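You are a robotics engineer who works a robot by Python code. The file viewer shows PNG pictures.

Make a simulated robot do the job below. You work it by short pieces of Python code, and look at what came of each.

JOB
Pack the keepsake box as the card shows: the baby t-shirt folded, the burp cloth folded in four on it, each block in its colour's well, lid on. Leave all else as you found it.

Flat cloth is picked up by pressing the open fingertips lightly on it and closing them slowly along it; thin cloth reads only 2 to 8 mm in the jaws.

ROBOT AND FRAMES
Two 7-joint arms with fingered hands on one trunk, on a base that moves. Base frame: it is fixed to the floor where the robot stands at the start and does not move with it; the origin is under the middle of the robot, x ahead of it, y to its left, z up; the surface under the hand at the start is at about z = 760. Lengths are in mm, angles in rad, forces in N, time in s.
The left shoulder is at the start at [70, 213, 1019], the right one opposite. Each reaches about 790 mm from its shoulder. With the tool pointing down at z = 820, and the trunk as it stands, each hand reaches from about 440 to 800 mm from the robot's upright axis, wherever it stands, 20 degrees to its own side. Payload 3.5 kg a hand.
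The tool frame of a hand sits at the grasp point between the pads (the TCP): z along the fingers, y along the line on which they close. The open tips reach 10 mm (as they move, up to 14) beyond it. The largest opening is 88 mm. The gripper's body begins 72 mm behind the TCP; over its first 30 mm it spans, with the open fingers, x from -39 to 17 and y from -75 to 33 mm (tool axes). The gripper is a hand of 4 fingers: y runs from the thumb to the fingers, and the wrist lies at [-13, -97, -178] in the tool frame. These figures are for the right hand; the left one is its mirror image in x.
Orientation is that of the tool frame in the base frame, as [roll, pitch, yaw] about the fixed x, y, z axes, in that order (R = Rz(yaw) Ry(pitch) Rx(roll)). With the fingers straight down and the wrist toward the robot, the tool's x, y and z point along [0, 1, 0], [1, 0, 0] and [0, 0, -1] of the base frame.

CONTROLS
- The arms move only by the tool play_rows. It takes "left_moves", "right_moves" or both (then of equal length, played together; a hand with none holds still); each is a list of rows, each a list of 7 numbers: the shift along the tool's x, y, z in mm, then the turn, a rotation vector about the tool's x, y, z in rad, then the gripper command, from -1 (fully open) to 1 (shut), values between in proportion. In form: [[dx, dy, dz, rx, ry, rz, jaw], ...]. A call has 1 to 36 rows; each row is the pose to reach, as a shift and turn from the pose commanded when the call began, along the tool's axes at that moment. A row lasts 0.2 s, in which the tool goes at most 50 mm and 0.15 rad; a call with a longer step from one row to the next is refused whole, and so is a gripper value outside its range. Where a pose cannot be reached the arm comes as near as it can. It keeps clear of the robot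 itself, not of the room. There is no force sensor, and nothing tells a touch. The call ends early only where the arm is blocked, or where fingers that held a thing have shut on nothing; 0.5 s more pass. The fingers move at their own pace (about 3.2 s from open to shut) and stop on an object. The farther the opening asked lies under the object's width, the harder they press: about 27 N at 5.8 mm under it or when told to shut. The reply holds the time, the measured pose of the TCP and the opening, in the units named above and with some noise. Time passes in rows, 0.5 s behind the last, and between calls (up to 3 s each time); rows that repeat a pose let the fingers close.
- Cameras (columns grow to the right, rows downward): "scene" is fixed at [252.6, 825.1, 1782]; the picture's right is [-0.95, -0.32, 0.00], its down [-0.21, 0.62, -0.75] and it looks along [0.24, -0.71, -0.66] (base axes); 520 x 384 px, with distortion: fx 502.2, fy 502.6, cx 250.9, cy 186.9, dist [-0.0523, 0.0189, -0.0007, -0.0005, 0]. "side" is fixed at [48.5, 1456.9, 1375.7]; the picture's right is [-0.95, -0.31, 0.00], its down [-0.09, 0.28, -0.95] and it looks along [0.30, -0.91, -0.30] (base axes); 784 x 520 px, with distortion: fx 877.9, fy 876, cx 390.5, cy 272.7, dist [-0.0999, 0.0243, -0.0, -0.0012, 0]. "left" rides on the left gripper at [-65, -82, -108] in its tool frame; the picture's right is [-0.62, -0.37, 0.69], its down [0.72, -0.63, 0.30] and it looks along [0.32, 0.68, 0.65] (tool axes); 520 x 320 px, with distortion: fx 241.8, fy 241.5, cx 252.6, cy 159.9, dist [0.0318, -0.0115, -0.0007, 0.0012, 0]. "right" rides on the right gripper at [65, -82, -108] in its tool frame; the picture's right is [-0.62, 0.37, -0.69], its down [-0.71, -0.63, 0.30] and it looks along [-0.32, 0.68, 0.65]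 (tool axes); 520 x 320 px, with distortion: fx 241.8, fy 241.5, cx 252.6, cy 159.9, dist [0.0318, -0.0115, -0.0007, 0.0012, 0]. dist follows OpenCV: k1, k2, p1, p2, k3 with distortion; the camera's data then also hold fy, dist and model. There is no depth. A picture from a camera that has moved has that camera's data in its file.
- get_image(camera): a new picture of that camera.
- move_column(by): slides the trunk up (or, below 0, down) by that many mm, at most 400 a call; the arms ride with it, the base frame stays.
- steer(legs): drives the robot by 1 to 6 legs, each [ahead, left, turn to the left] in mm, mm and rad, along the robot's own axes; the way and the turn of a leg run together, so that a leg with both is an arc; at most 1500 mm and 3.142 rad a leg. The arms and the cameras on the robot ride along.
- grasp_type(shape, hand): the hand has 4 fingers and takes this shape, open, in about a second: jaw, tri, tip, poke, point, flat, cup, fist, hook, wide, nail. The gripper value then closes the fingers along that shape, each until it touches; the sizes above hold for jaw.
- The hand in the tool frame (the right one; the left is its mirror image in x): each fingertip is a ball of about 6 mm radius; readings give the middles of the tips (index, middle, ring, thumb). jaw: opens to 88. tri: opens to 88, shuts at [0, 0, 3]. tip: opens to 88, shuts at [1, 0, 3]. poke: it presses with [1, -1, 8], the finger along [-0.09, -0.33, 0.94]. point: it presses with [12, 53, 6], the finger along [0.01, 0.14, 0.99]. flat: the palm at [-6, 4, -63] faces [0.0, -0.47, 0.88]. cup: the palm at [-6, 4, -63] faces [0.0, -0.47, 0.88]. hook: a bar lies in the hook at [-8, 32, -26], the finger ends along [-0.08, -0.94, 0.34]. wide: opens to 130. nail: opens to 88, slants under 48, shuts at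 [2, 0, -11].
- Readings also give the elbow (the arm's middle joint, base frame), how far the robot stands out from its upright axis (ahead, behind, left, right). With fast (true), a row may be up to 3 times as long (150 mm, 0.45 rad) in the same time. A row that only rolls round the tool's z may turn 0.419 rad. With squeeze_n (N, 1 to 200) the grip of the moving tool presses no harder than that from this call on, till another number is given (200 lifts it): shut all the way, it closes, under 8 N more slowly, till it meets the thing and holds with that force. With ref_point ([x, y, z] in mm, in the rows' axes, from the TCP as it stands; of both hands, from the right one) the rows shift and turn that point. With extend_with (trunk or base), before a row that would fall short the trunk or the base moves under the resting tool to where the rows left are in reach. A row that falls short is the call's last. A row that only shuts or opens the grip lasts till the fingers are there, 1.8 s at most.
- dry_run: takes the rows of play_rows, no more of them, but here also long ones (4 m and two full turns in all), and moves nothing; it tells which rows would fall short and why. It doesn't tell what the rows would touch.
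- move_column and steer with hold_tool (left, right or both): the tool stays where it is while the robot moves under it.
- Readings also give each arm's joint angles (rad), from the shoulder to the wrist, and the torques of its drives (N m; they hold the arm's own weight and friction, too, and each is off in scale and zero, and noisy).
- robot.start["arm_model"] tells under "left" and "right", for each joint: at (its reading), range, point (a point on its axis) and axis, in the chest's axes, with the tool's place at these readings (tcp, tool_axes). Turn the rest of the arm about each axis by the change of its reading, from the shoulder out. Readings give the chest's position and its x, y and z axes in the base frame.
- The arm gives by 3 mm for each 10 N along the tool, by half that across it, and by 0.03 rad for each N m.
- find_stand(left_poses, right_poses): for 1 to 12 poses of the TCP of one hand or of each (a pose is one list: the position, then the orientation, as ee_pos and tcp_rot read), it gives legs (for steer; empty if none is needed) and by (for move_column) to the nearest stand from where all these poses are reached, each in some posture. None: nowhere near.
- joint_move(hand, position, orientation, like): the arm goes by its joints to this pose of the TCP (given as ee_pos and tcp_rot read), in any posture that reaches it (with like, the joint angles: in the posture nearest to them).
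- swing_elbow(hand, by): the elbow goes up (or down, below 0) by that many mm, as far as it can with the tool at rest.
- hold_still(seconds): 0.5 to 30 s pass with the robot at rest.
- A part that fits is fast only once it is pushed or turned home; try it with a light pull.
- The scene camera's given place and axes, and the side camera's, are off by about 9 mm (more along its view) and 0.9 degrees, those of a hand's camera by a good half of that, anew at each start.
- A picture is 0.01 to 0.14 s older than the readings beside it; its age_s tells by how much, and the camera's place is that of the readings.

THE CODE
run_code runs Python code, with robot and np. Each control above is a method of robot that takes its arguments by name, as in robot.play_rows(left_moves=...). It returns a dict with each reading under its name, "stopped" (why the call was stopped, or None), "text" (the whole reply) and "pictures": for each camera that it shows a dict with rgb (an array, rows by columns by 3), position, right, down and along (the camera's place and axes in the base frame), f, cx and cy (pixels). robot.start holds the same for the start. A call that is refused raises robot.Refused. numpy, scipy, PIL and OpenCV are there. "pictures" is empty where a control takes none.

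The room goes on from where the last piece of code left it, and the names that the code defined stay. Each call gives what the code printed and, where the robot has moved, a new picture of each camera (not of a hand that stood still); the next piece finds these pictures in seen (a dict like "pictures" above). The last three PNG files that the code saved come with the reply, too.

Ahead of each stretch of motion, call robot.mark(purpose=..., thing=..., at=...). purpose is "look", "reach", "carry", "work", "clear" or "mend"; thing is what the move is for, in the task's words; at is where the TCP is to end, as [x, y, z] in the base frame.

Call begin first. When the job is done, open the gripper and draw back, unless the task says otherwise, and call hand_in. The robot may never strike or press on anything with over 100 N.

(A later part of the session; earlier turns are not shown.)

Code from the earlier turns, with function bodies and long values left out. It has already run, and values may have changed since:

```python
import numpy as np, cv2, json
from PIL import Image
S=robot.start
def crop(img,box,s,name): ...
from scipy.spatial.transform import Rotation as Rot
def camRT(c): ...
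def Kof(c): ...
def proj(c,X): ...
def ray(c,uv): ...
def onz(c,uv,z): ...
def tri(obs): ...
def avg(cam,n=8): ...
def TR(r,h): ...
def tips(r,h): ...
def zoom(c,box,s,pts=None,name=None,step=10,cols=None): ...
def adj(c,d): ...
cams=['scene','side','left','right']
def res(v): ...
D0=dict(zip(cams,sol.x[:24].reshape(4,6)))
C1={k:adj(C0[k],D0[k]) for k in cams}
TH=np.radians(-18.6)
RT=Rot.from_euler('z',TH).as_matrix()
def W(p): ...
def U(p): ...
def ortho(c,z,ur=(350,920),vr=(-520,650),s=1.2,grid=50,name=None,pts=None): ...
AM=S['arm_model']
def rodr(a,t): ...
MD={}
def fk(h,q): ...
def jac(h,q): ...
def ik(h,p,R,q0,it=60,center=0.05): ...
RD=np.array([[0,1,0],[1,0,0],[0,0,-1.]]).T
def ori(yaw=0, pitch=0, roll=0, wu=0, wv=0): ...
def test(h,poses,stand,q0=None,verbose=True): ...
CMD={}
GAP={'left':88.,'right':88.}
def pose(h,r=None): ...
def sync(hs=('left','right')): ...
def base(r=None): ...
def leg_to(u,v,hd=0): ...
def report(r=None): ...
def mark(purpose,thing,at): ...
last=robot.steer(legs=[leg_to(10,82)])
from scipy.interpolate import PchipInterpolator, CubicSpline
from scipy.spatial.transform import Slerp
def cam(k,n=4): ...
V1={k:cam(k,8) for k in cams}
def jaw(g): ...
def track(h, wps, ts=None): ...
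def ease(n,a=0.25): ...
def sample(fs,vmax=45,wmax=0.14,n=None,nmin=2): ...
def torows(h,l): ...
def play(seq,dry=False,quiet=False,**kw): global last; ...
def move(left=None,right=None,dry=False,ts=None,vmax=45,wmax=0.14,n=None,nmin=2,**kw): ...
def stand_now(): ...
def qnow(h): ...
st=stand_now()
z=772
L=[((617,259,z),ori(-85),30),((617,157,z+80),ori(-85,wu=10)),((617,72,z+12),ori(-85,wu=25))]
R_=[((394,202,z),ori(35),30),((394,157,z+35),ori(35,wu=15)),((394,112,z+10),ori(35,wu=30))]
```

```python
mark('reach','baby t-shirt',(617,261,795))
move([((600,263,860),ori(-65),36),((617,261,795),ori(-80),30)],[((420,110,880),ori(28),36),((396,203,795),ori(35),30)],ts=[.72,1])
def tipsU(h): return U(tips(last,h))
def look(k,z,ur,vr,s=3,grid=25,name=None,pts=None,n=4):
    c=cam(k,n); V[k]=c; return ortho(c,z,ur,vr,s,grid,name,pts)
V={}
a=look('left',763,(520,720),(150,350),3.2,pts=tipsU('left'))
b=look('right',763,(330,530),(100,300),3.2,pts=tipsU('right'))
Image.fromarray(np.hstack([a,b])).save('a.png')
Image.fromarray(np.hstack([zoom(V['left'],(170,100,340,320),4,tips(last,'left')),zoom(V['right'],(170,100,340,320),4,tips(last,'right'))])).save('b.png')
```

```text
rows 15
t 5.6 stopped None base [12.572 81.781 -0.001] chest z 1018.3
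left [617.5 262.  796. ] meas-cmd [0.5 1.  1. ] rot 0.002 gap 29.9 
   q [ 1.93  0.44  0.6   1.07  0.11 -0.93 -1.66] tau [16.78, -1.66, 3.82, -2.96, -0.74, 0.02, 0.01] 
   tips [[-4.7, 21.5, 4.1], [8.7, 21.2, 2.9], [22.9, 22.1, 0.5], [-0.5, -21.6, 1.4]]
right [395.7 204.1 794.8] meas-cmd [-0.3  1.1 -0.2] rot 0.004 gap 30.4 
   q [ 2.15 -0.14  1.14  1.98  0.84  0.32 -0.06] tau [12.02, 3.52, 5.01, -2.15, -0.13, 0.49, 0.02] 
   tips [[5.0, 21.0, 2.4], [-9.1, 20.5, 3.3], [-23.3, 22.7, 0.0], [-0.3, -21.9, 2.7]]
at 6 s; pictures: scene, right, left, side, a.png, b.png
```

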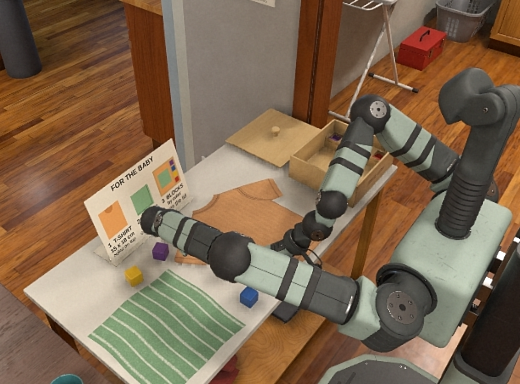

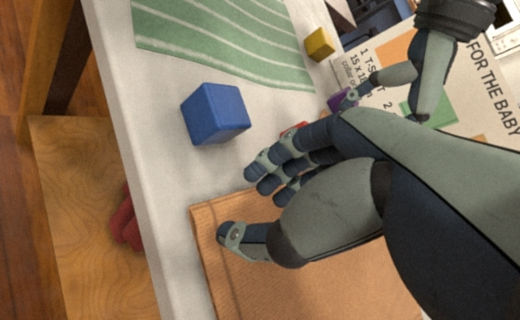

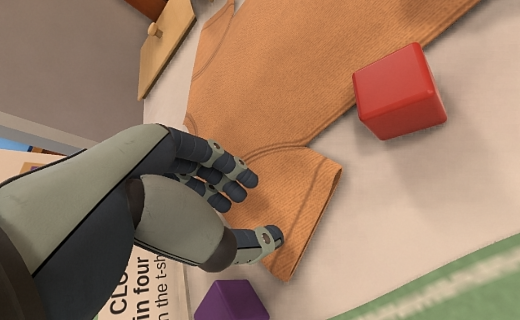

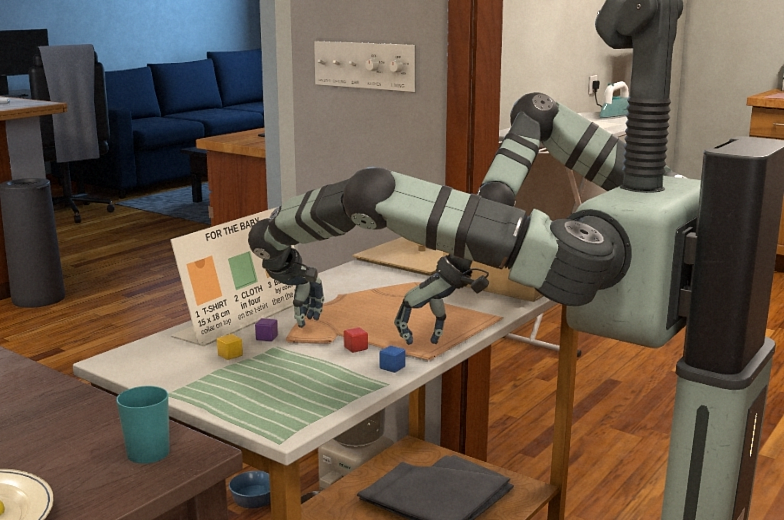

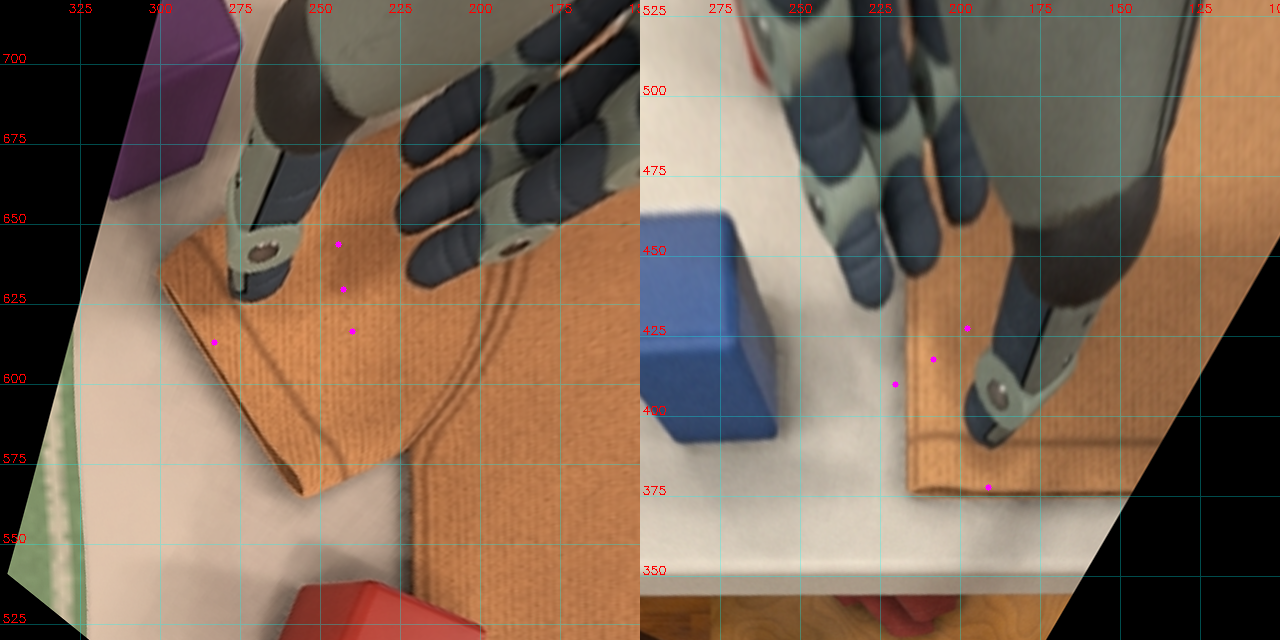

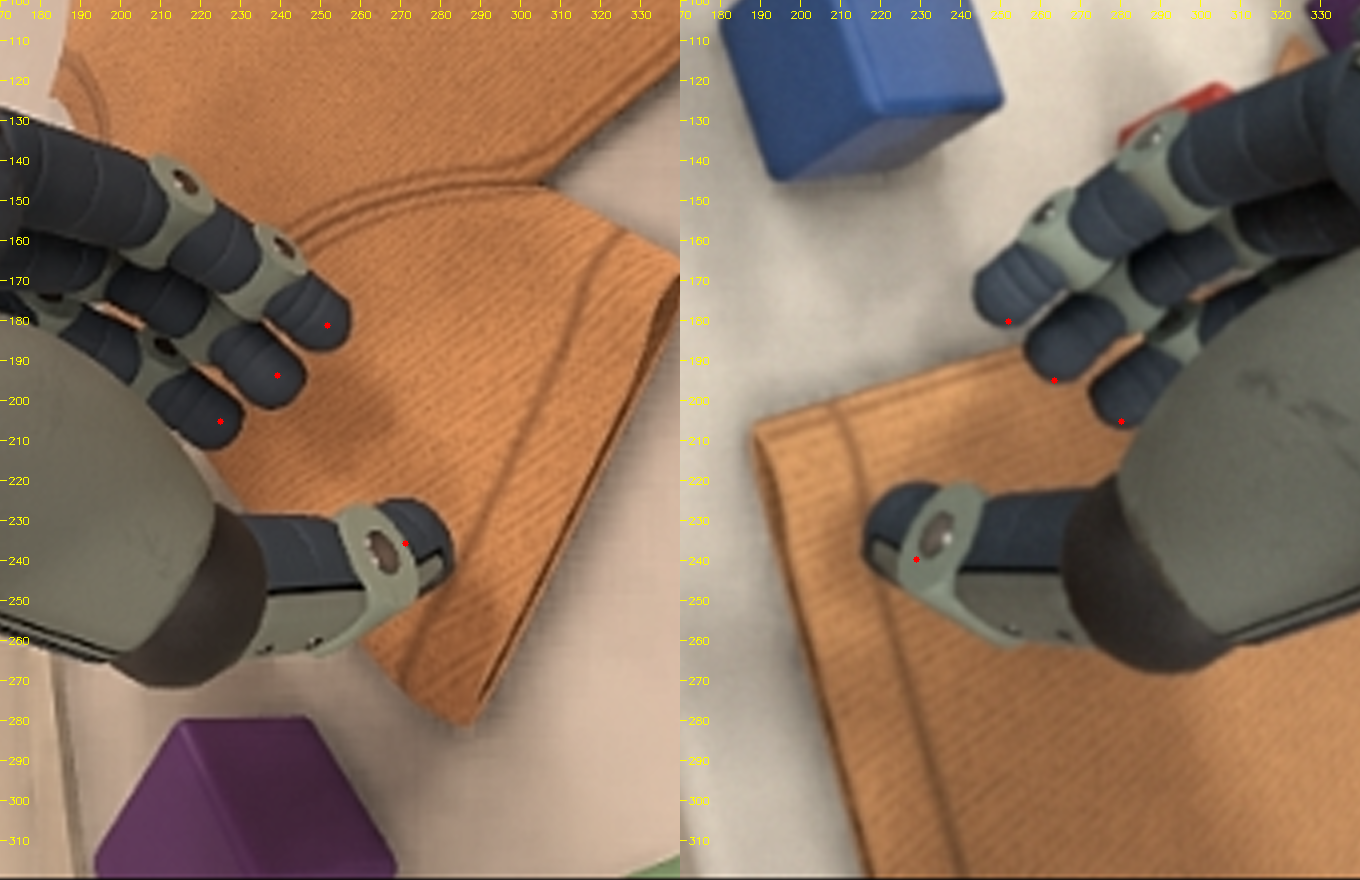

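```python
V2=dict(V); R2=last
move([((619,257.5,769),None,30)],[((401,201,769),None,30)],n=4)
```

```text
rows 4
t 6.9 stopped None base [12.572 81.781 -0.001] chest z 1018.3
left [618.4 258.2 769.6] meas-cmd [-0.6  0.7  0.6] rot 0.002 gap 29.9 
   q [ 1.87  0.42  0.61  1.04  0.09 -0.91 -1.66] tau [16.11, -2.42, 4.04, -3.44, -0.94, -0.12, -0.05] 
   tips [[-4.7, 21.5, 4.1], [8.7, 21.2, 2.9], [22.9, 22.1, 0.5], [-0.5, -21.6, 1.4]]
right [400.4 202.1 769.6] meas-cmd [-0.6  1.1  0.6] rot 0.004 gap 30.4 
   q [ 2.09 -0.16  1.08  1.96  0.8   0.37 -0.09] tau [12.1, 2.97, 4.8, -1.88, -0.05, 0.37, -0.02] 
   tips [[5.0, 21.0, 2.4], [-9.1, 20.5, 3.3], [-23.3, 22.7, 0.0], [-0.3, -21.9, 2.7]]
at 7 s; pictures: scene, right, left, side
```

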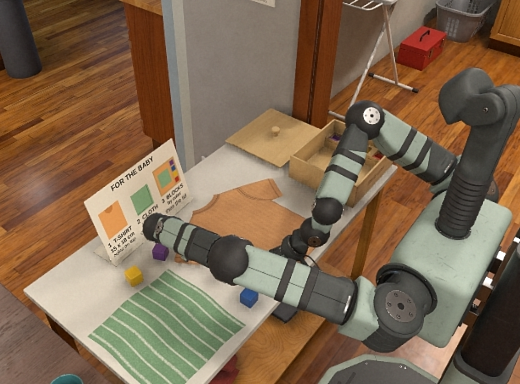

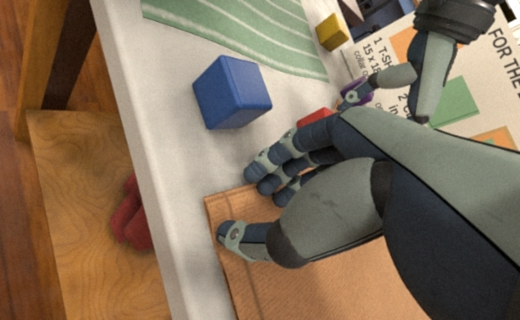

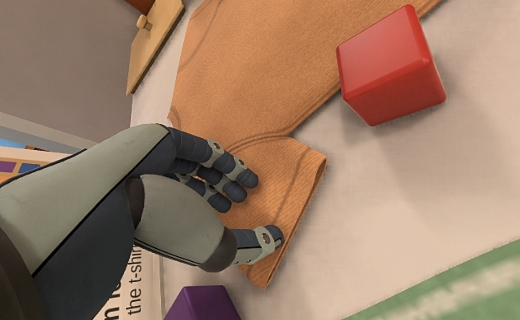

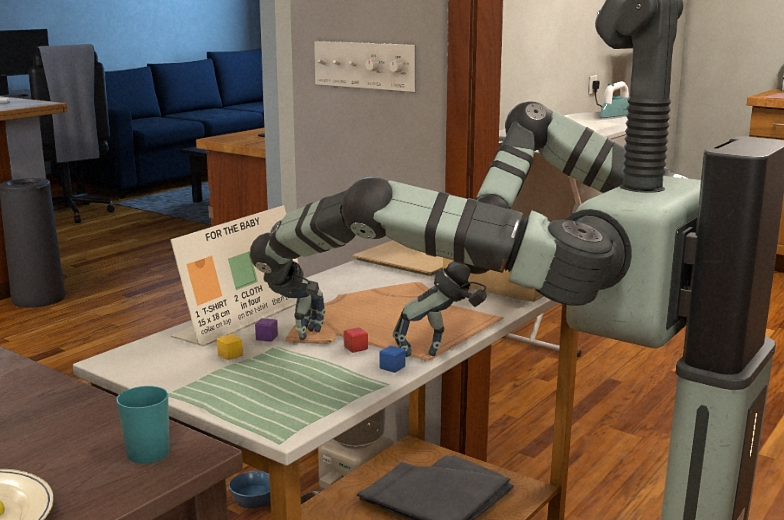

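```python
V3={k:cam(k,8) for k in ['left','right','side']}; R3=last
Image.fromarray(np.hstack([zoom(V3['left'],(190,120,340,300),4.5),zoom(V3['right'],(190,120,340,300),4.5)])).save('a.png')
zoom(V3['side'],(280,300,460,380),7.5,np.vstack([tips(last,'left'),tips(last,'right')]),'b.png')
def sweep(ca,cb,ur,vr,zs):
    out=[]
    for z in zs:
        a=cv2.GaussianBlur(ortho(ca,z,ur,vr,2,0).astype(np.float32).mean(2),(0,0),1.5);b=cv2.GaussianBlur(ortho(cb,z,ur,vr,2,0).astype(np.float32).mean(2),(0,0),1.5)
        a-=cv2.GaussianBlur(a,(0,0),8);b-=cv2.GaussianBlur(b,(0,0),8)
        out.append((a*b).sum()/np.sqrt((a*a).sum()*(b*b).sum()))
    return zs[int(np.argmax(out))],round(float(max(out)),2)
zs=np.arange(745,780,0.5)
print('L sleeve',sweep(V2['left'],V3['left'],(555,600),(205,275),zs))
print('R hem',sweep(V2['right'],V3['right'],(365,385),(160,230),zs))
print('R green',sweep(V2['right'],V3['right'],(370,450),(325,420),zs))
```

```text
L sleeve (np.float64(760.0), 0.97)
R hem (np.float64(749.0), 0.94)
R green (np.float64(762.5), 0.36)
at 7 s; pictures: a.png, b.png
```

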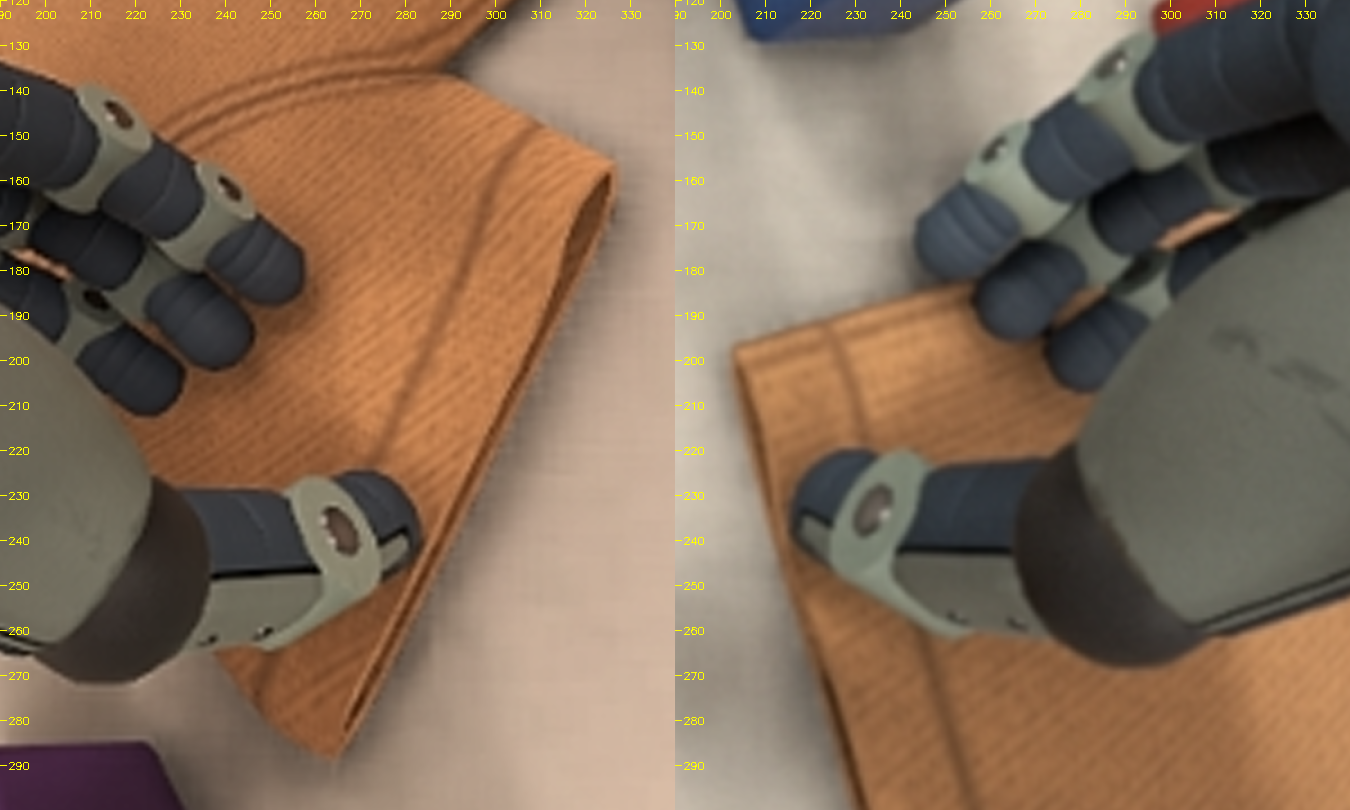

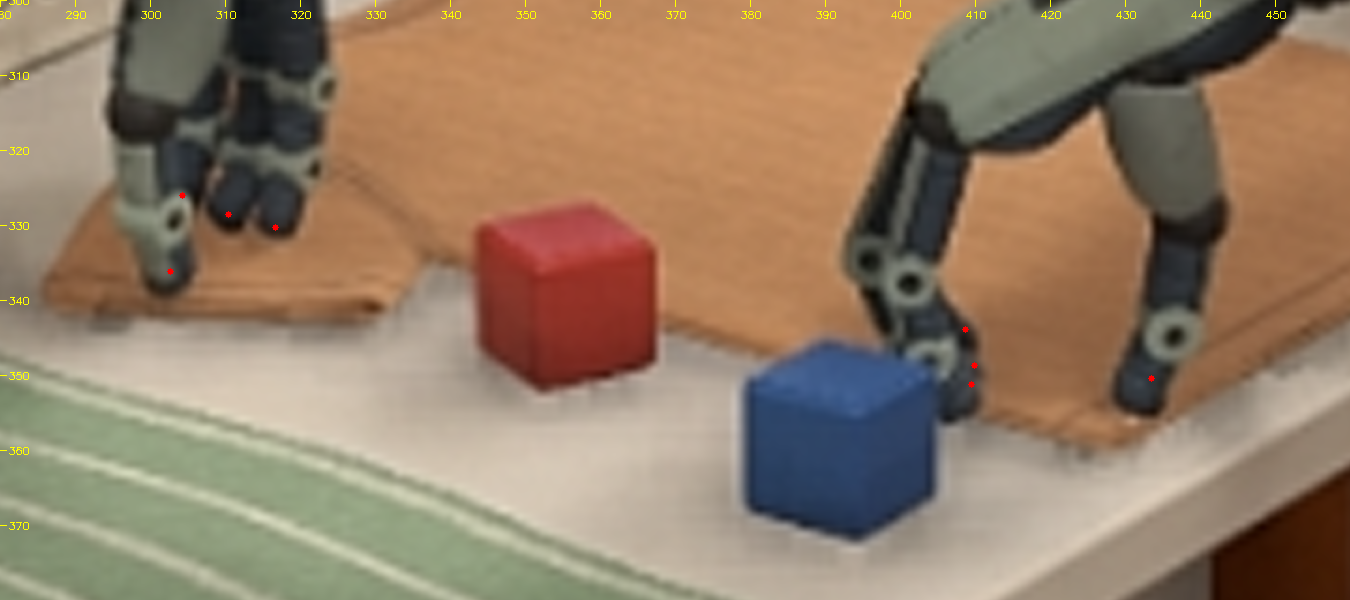

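```python
move([((619,257.5,766),None,30)],[((401,201,766),None,30)],n=1)
```

```text
rows 1
t 7.7 stopped None base [12.572 81.781 -0.001] chest z 1018.3
left [618.8 258.5 766.7] meas-cmd [-0.2  1.   0.7] rot 0.002 gap 29.9 
   q [ 1.86  0.42  0.61  1.03  0.08 -0.91 -1.66] tau [16.49, -2.34, 3.92, -3.01, -0.78, 0.04, -0.01] 
   tips [[-5.3, 22.0, 4.6], [8.7, 21.2, 2.9], [22.9, 22.1, 0.5], [-0.5, -21.6, 1.4]]
right [401.  202.2 768.5] meas-cmd [-0.   1.2  2.5] rot 0.004 gap 30.8 
   q [ 2.09 -0.16  1.08  1.96  0.8   0.37 -0.09] tau [10.68, 2.52, 3.75, -1.66, 0.07, 0.11, -0.06] 
   tips [[5.0, 21.0, 2.4], [-9.1, 20.5, 3.3], [-23.3, 22.7, 0.0], [0.7, -21.8, 1.6]]
at 8 s; pictures: scene, left, side
```

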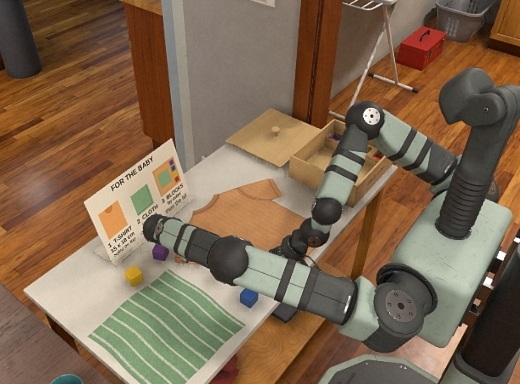

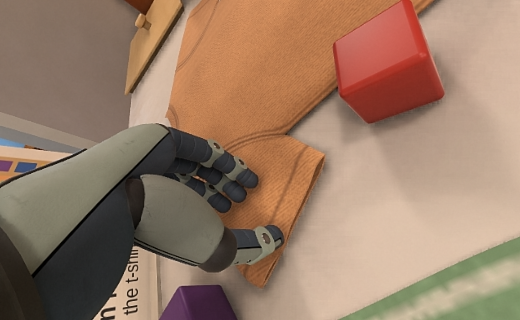

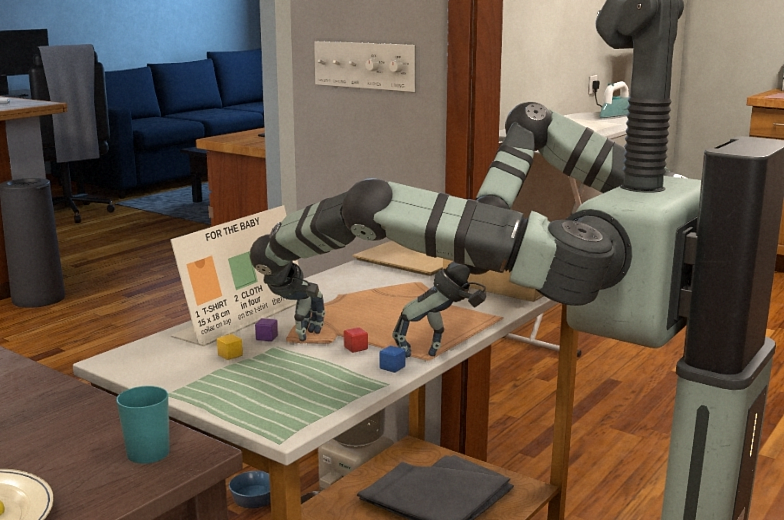

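```python
def closing(h,p1=None,R1=None,steps=(30,25,20,15,10,5,0,0,0),z=None):
    p0,R0=CMD[h]; p0=p0.copy()
    if z is not None: p0[2]=z
    p1=p0 if p1 is None else np.array(p1,float); R1=R0 if R1 is None else R1
    g0=steps[0]
    return [(p0+(p1-p0)*(1-g/g0),R1,g) for g in steps]
mark('work','baby t-shirt',(620,250,763))
play({'left':closing('left',(620,250,763),ori(-80,pitch=3),z=763),'right':closing('right')})
V4={k:cam(k,4) for k in ['left','right']}
Image.fromarray(np.hstack([zoom(V4['left'],(190,120,340,300),4.5),zoom(V4['right'],(190,120,340,300),4.5)])).save('a.png')
```

```text
rows 9
t 10.0 stopped None base [12.572 81.781 -0.001] chest z 1018.5
left [619.7 251.3 764.7] meas-cmd [-0.3  1.3  1.7] rot 0.002 gap 6.2 
   q [ 1.83  0.44  0.64  1.02  0.05 -0.9  -1.66] tau [15.07, -2.4, 3.62, -2.89, -0.77, 0.16, -0.09] 
   tips [[-3.7, 9.9, 2.7], [10.1, 7.4, 2.0], [23.0, 4.7, 0.5], [-1.2, 0.5, -2.0]]
right [400.9 201.8 767. ] meas-cmd [-0.1  0.8  1. ] rot 0.004 gap 4.4 
   q [ 2.08 -0.16  1.07  1.96  0.8   0.38 -0.09] tau [11.21, 3.15, 4.38, -1.32, -0.11, 0.07, 0.07] 
   tips [[5.3, 8.8, 3.2], [-10.3, 7.8, 2.7], [-22.9, 4.3, 0.4], [-0.2, 3.6, -2.0]]
at 10 s; pictures: scene, right, left, side, a.png
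```

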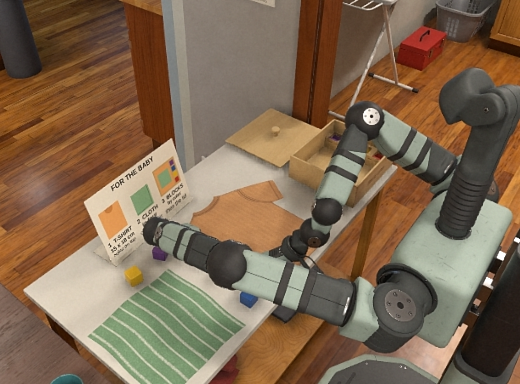

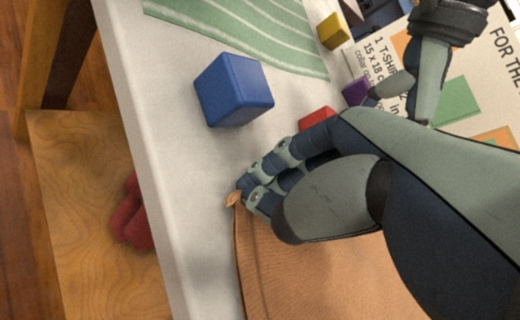

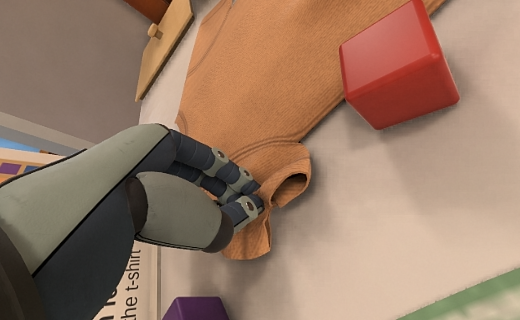

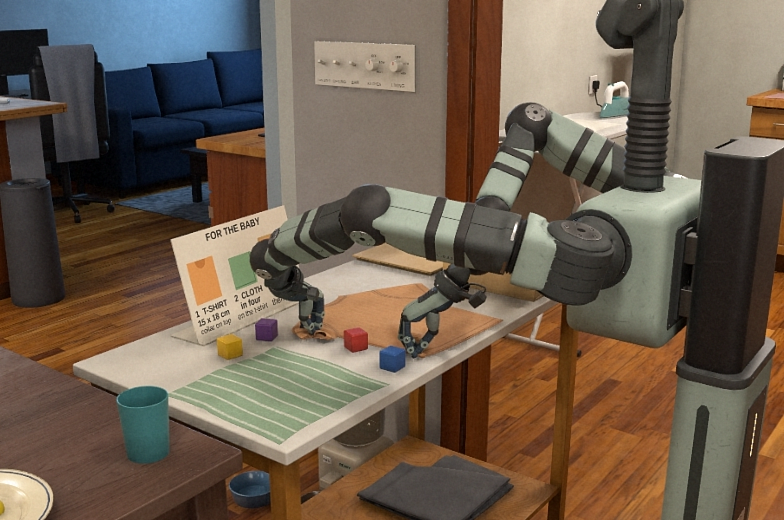

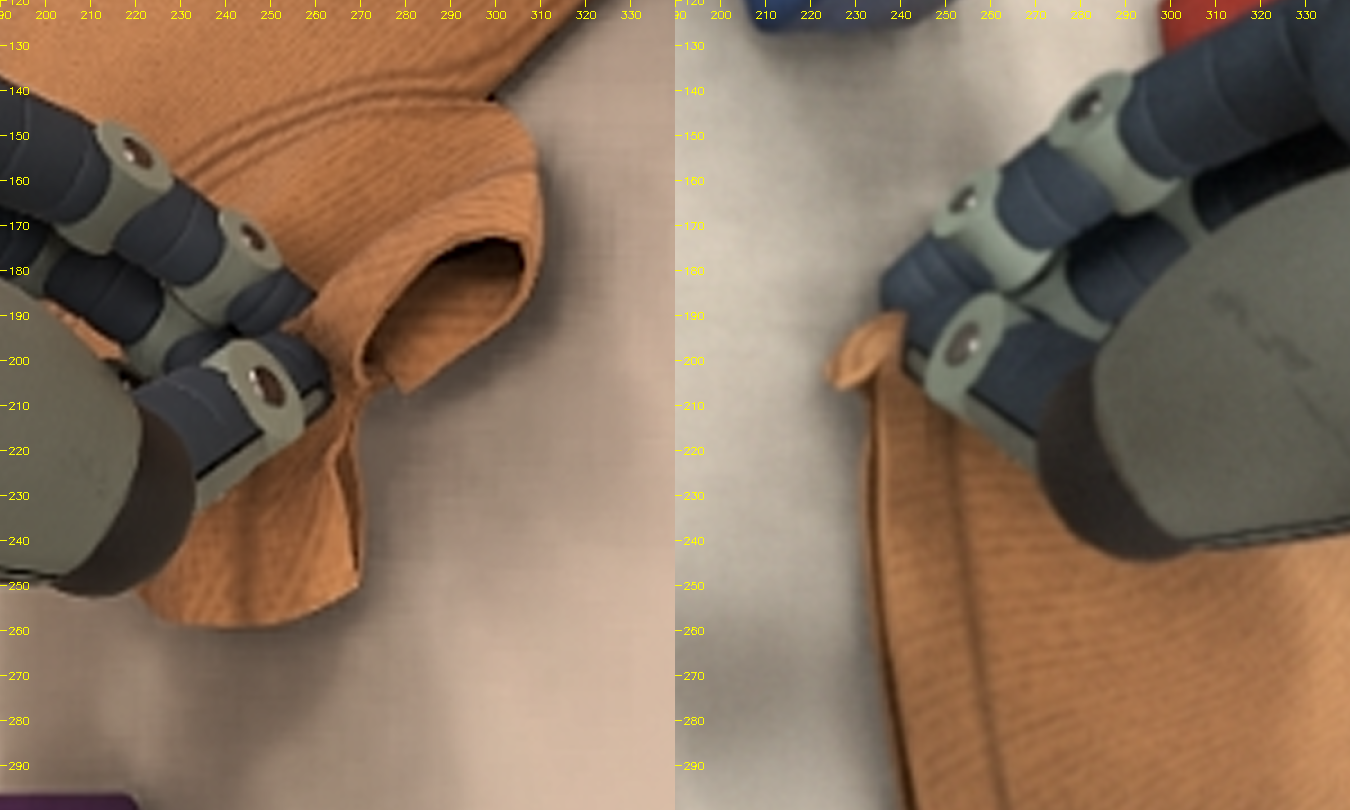

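```python
def arc(p0,p1,hgt,Rf,t0,t1,n,g=0):
    p0=np.array(p0,float);p1=np.array(p1,float);out=[]
    for s in ease(n):
        t=t0+(t1-t0)*s; a=(1-np.cos(np.pi*t))/2
        out.append((p0+(p1-p0)*a+np.array([0,0,hgt*np.sin(np.pi*t)]),Rf(t),g))
    return out
fL=lambda t0,t1,n:arc((620,250,763),(620,74,777),68,lambda t:ori(-80,pitch=3,wu=22*t),t0,t1,n)
fR=lambda t0,t1,n:arc((401,201,766),(401,116,776),32,lambda t:ori(35,wu=35*t),t0,t1,n)
mark('work','baby t-shirt',(620,74,777))
play({'left':fL(0,.75,11),'right':fR(0,.75,11)})
V={k:cam(k,4) for k in cams}
zoom(V['side'],(275,250,515,380),5.5,None,'a.png')
```

```text
rows 11
t 13.4 stopped None base [12.572 81.781 -0.001] chest z 1017.6
left [619.6 100.6 824.1] meas-cmd [-0.4  0.8  1.1] rot 0.005 gap 2.1 
   q [ 1.99 -0.04  0.6   0.93  0.26 -0.88 -1.4 ] tau [16.96, 0.82, 2.51, -3.98, -0.64, 0.12, 0.0] 
   tips [[-6.2, 9.5, 4.0], [8.3, 6.0, 3.0], [23.4, 2.5, -0.6], [-1.5, 1.3, -0.7]]
right [400.7 129.3 797.2] meas-cmd [-0.3  0.8  0. ] rot 0.006 gap 0.0 
   q [ 1.92  0.51  0.94  2.32  0.18  0.67 -0.69] tau [12.07, -0.59, 5.7, -0.25, -1.04, 0.29, 0.05] 
   tips [[6.9, 8.5, 4.2], [-7.6, 7.4, 3.4], [-23.6, -0.2, -0.1], [0.9, 3.8, -1.2]]
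at 13 s; pictures: scene, right, left, side, a.png
```

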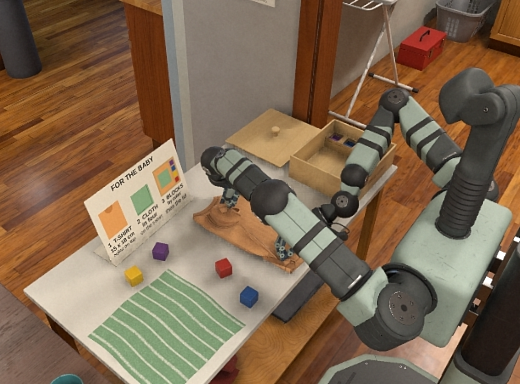

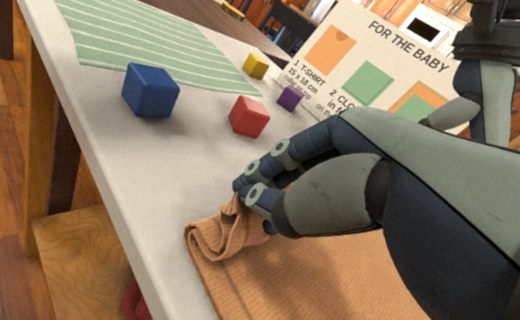

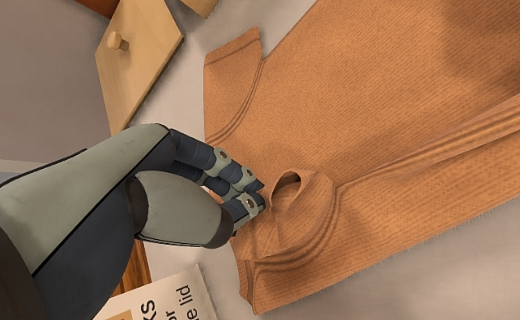

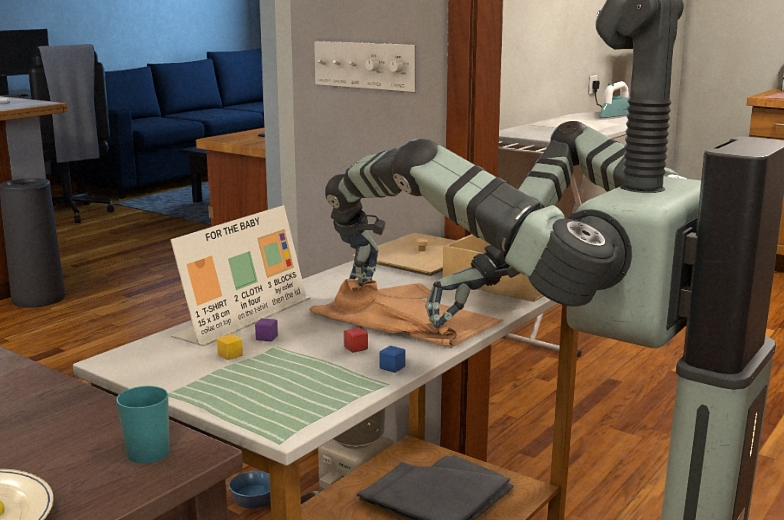

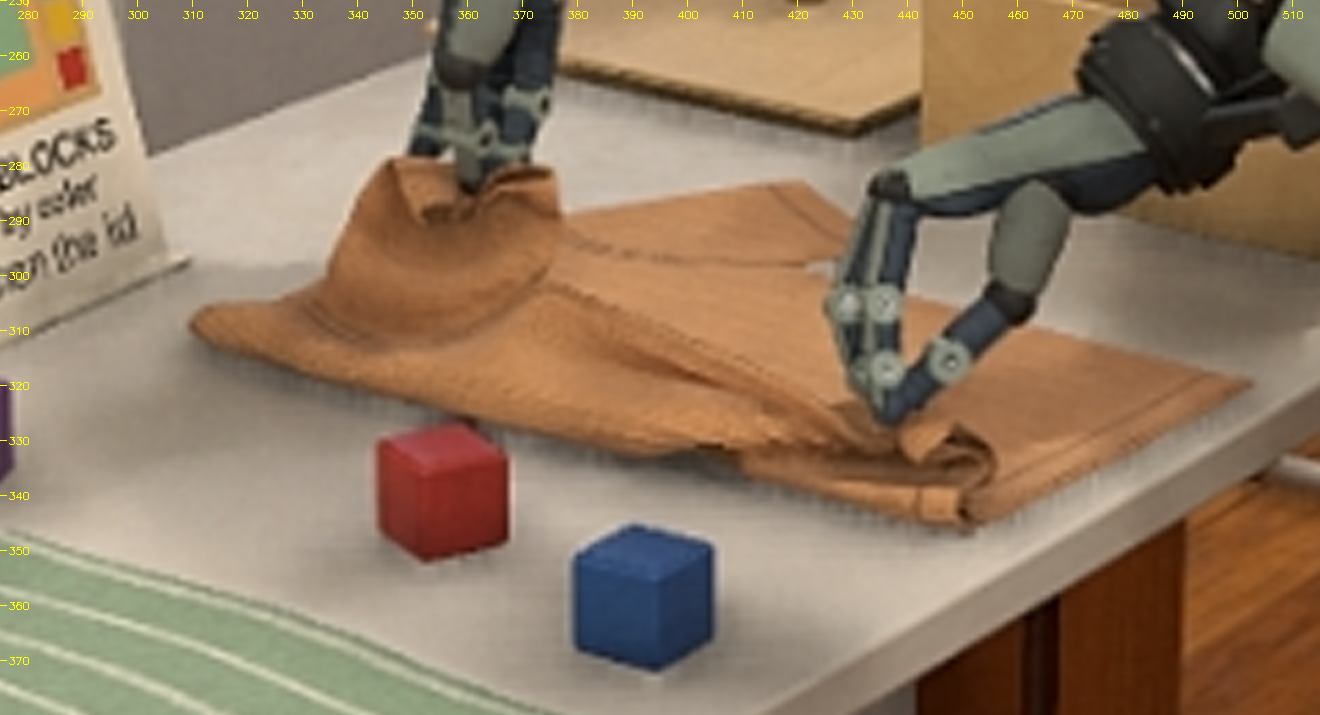

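```python
a=ortho(V['left'],765,(340,760),(-150,260),1.7,25);b=ortho(V['scene'],765,(340,760),(-150,260),1.7,25)
c=ortho(V['right'],765,(340,760),(-150,260),1.7,25);d=ortho(V['side'],763,(340,760),(-150,260),1.7,25)
Image.fromarray(np.vstack([np.hstack([a,b]),np.hstack([c,d])])).save('a.png')
zoom(V['right'],(160,140,340,300),6,None,'b.png')
```

```text
at 13 s; pictures: a.png, b.png
```

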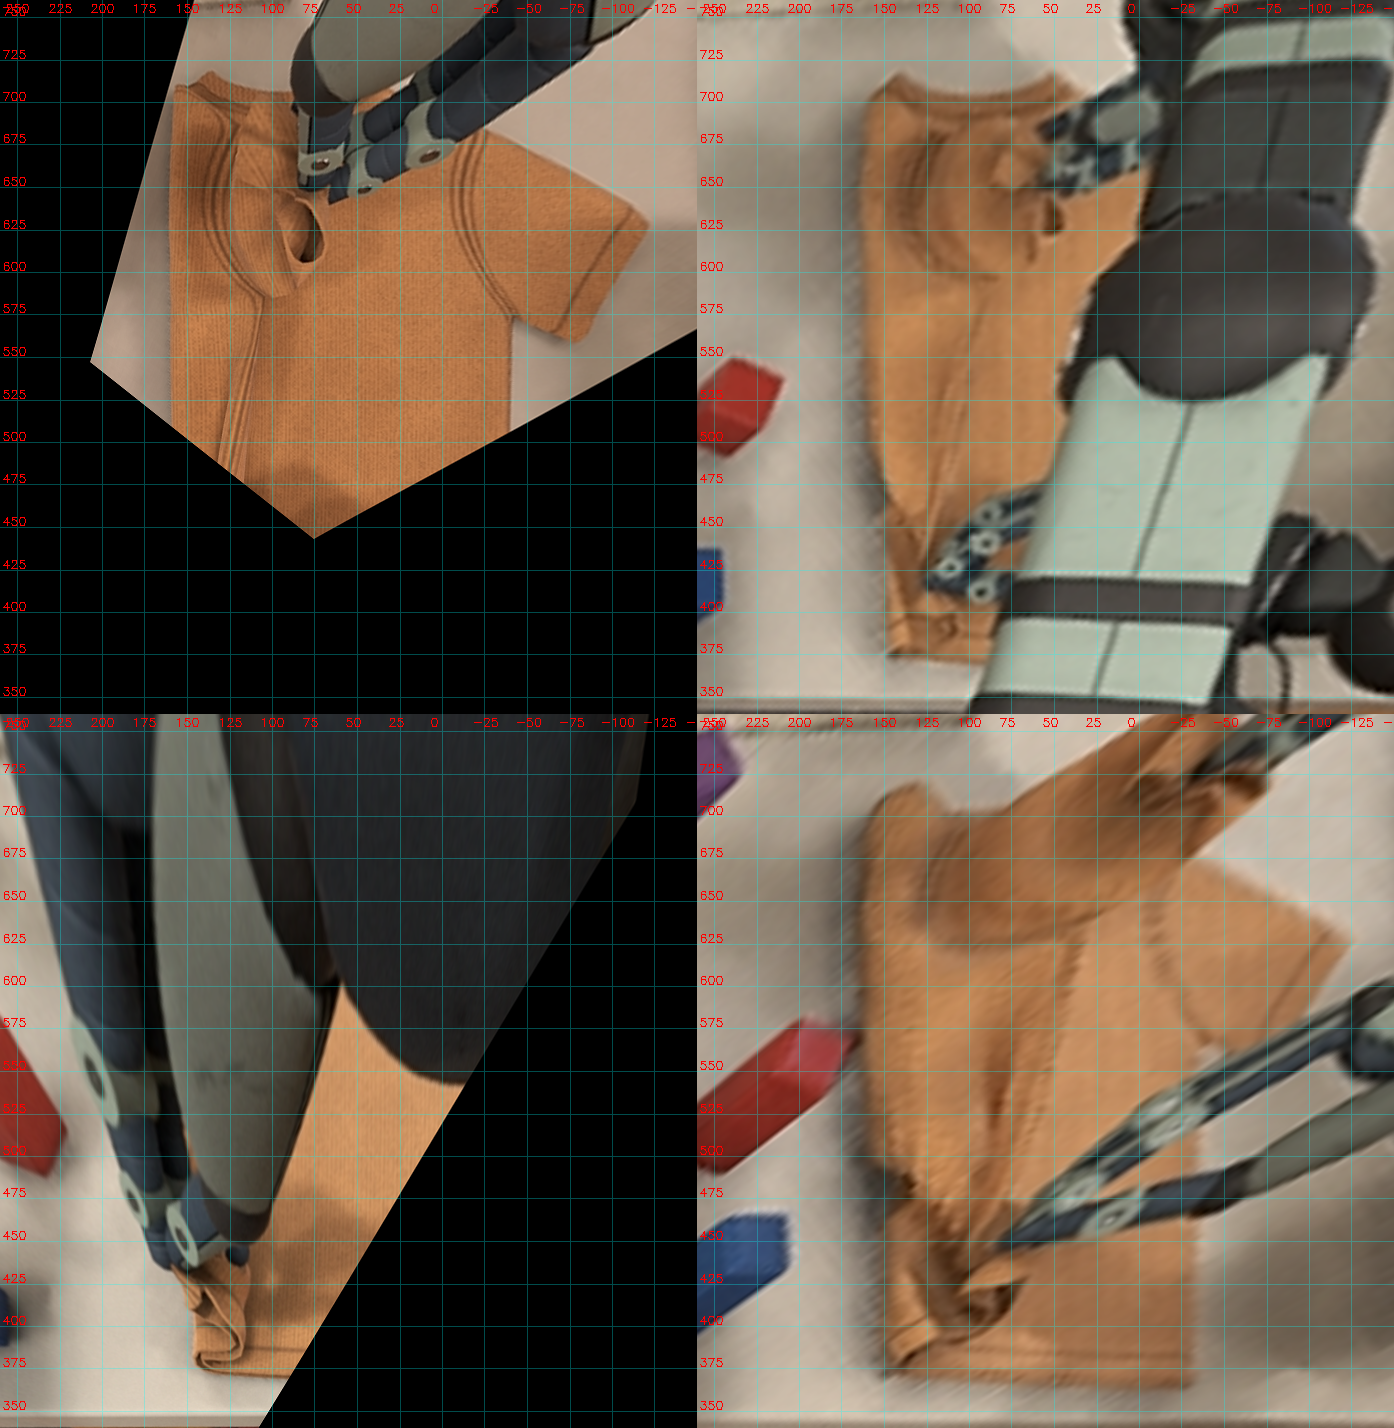

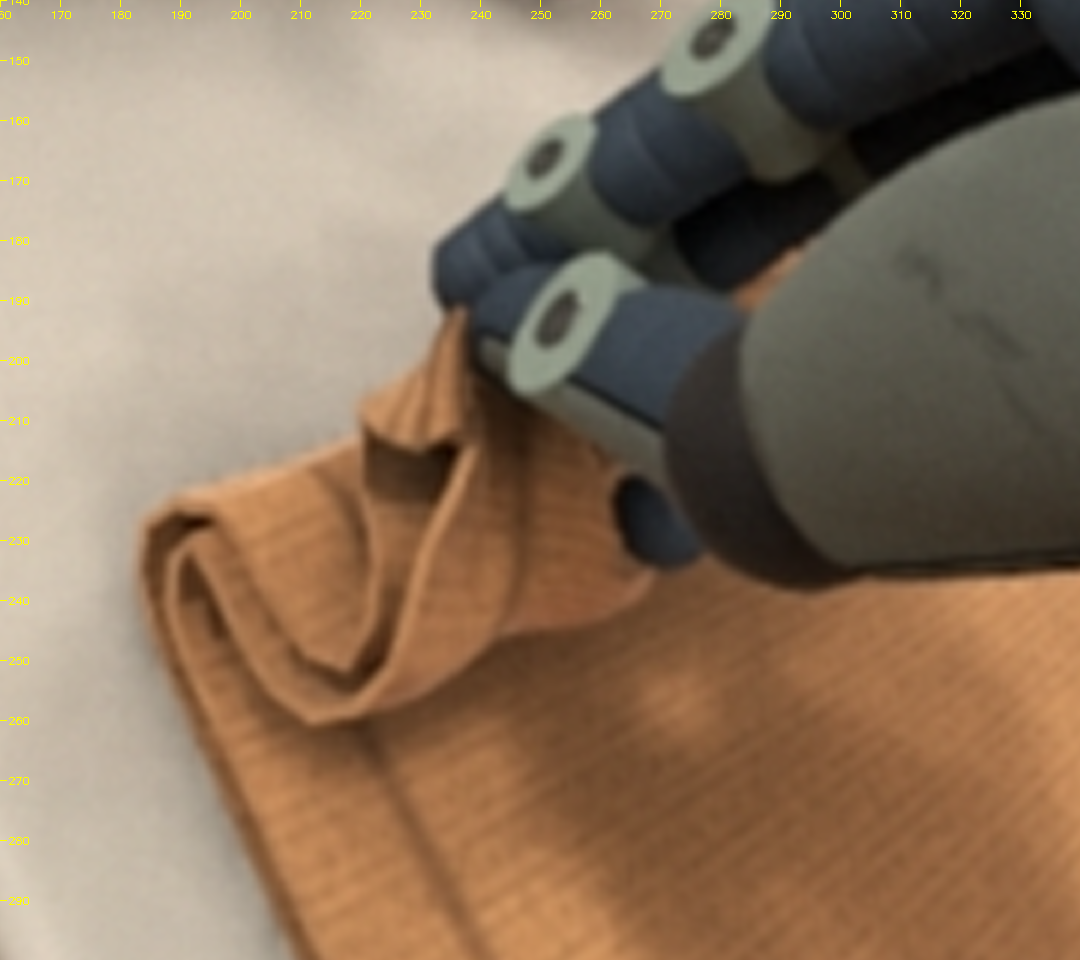

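```python
mark('work','baby t-shirt',(613,82,786))
move([((617,148,848),ori(-80,pitch=3,wu=10),0),((615,110,832),ori(-80,pitch=3,wu=17)),((613,82,786),ori(-80,pitch=3,wu=22))],
     [((398,160,813),ori(37,wu=18),0),((395,135,807),ori(41,wu=30)),((394,114,785),ori(45,wu=38))],ts=[.4,.7,1],n=13)
def four(ur=(340,760),vr=(-150,260),z=765,s=1.7,name='a.png'):
    global V
    V={k:cam(k,4) for k in cams}
    im=[ortho(V[k],z,ur,vr,s,25) for k in ['left','scene','right','side']]
    Image.fromarray(np.vstack([np.hstack(im[:2]),np.hstack(im[2:])])).save(name)
four()
zoom(V['side'],(275,250,515,380),5.5,None,'b.png')
```

```text
rows 13
t 16.4 stopped None base [12.572 81.781 -0.001] chest z 1019.1
left [612.4  81.7 786.7] meas-cmd [-0.6 -0.3  0.7] rot 0.008 gap 2.1 
   q [ 1.92 -0.14  0.59  0.88  0.36 -0.83 -1.42] tau [17.28, 0.24, 2.56, -4.0, -0.49, 0.03, 0.06] 
   tips [[-6.2, 9.5, 4.0], [8.3, 6.0, 3.0], [23.4, 2.5, -0.6], [-1.5, 1.3, -0.7]]
right [393.7 115.1 785.2] meas-cmd [-0.3  1.1  0.2] rot 0.004 gap 0.0 
   q [ 1.64  0.75  0.87  2.28 -0.3   0.42 -1.34] tau [11.16, -0.46, 5.71, 1.25, -1.34, -0.16, 0.05] 
   tips [[5.8, 7.9, 3.8], [-7.6, 7.4, 3.4], [-23.6, -0.2, -0.1], [0.9, 3.8, -1.2]]
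at 16 s; pictures: scene, right, left, side, a.png, b.png
```

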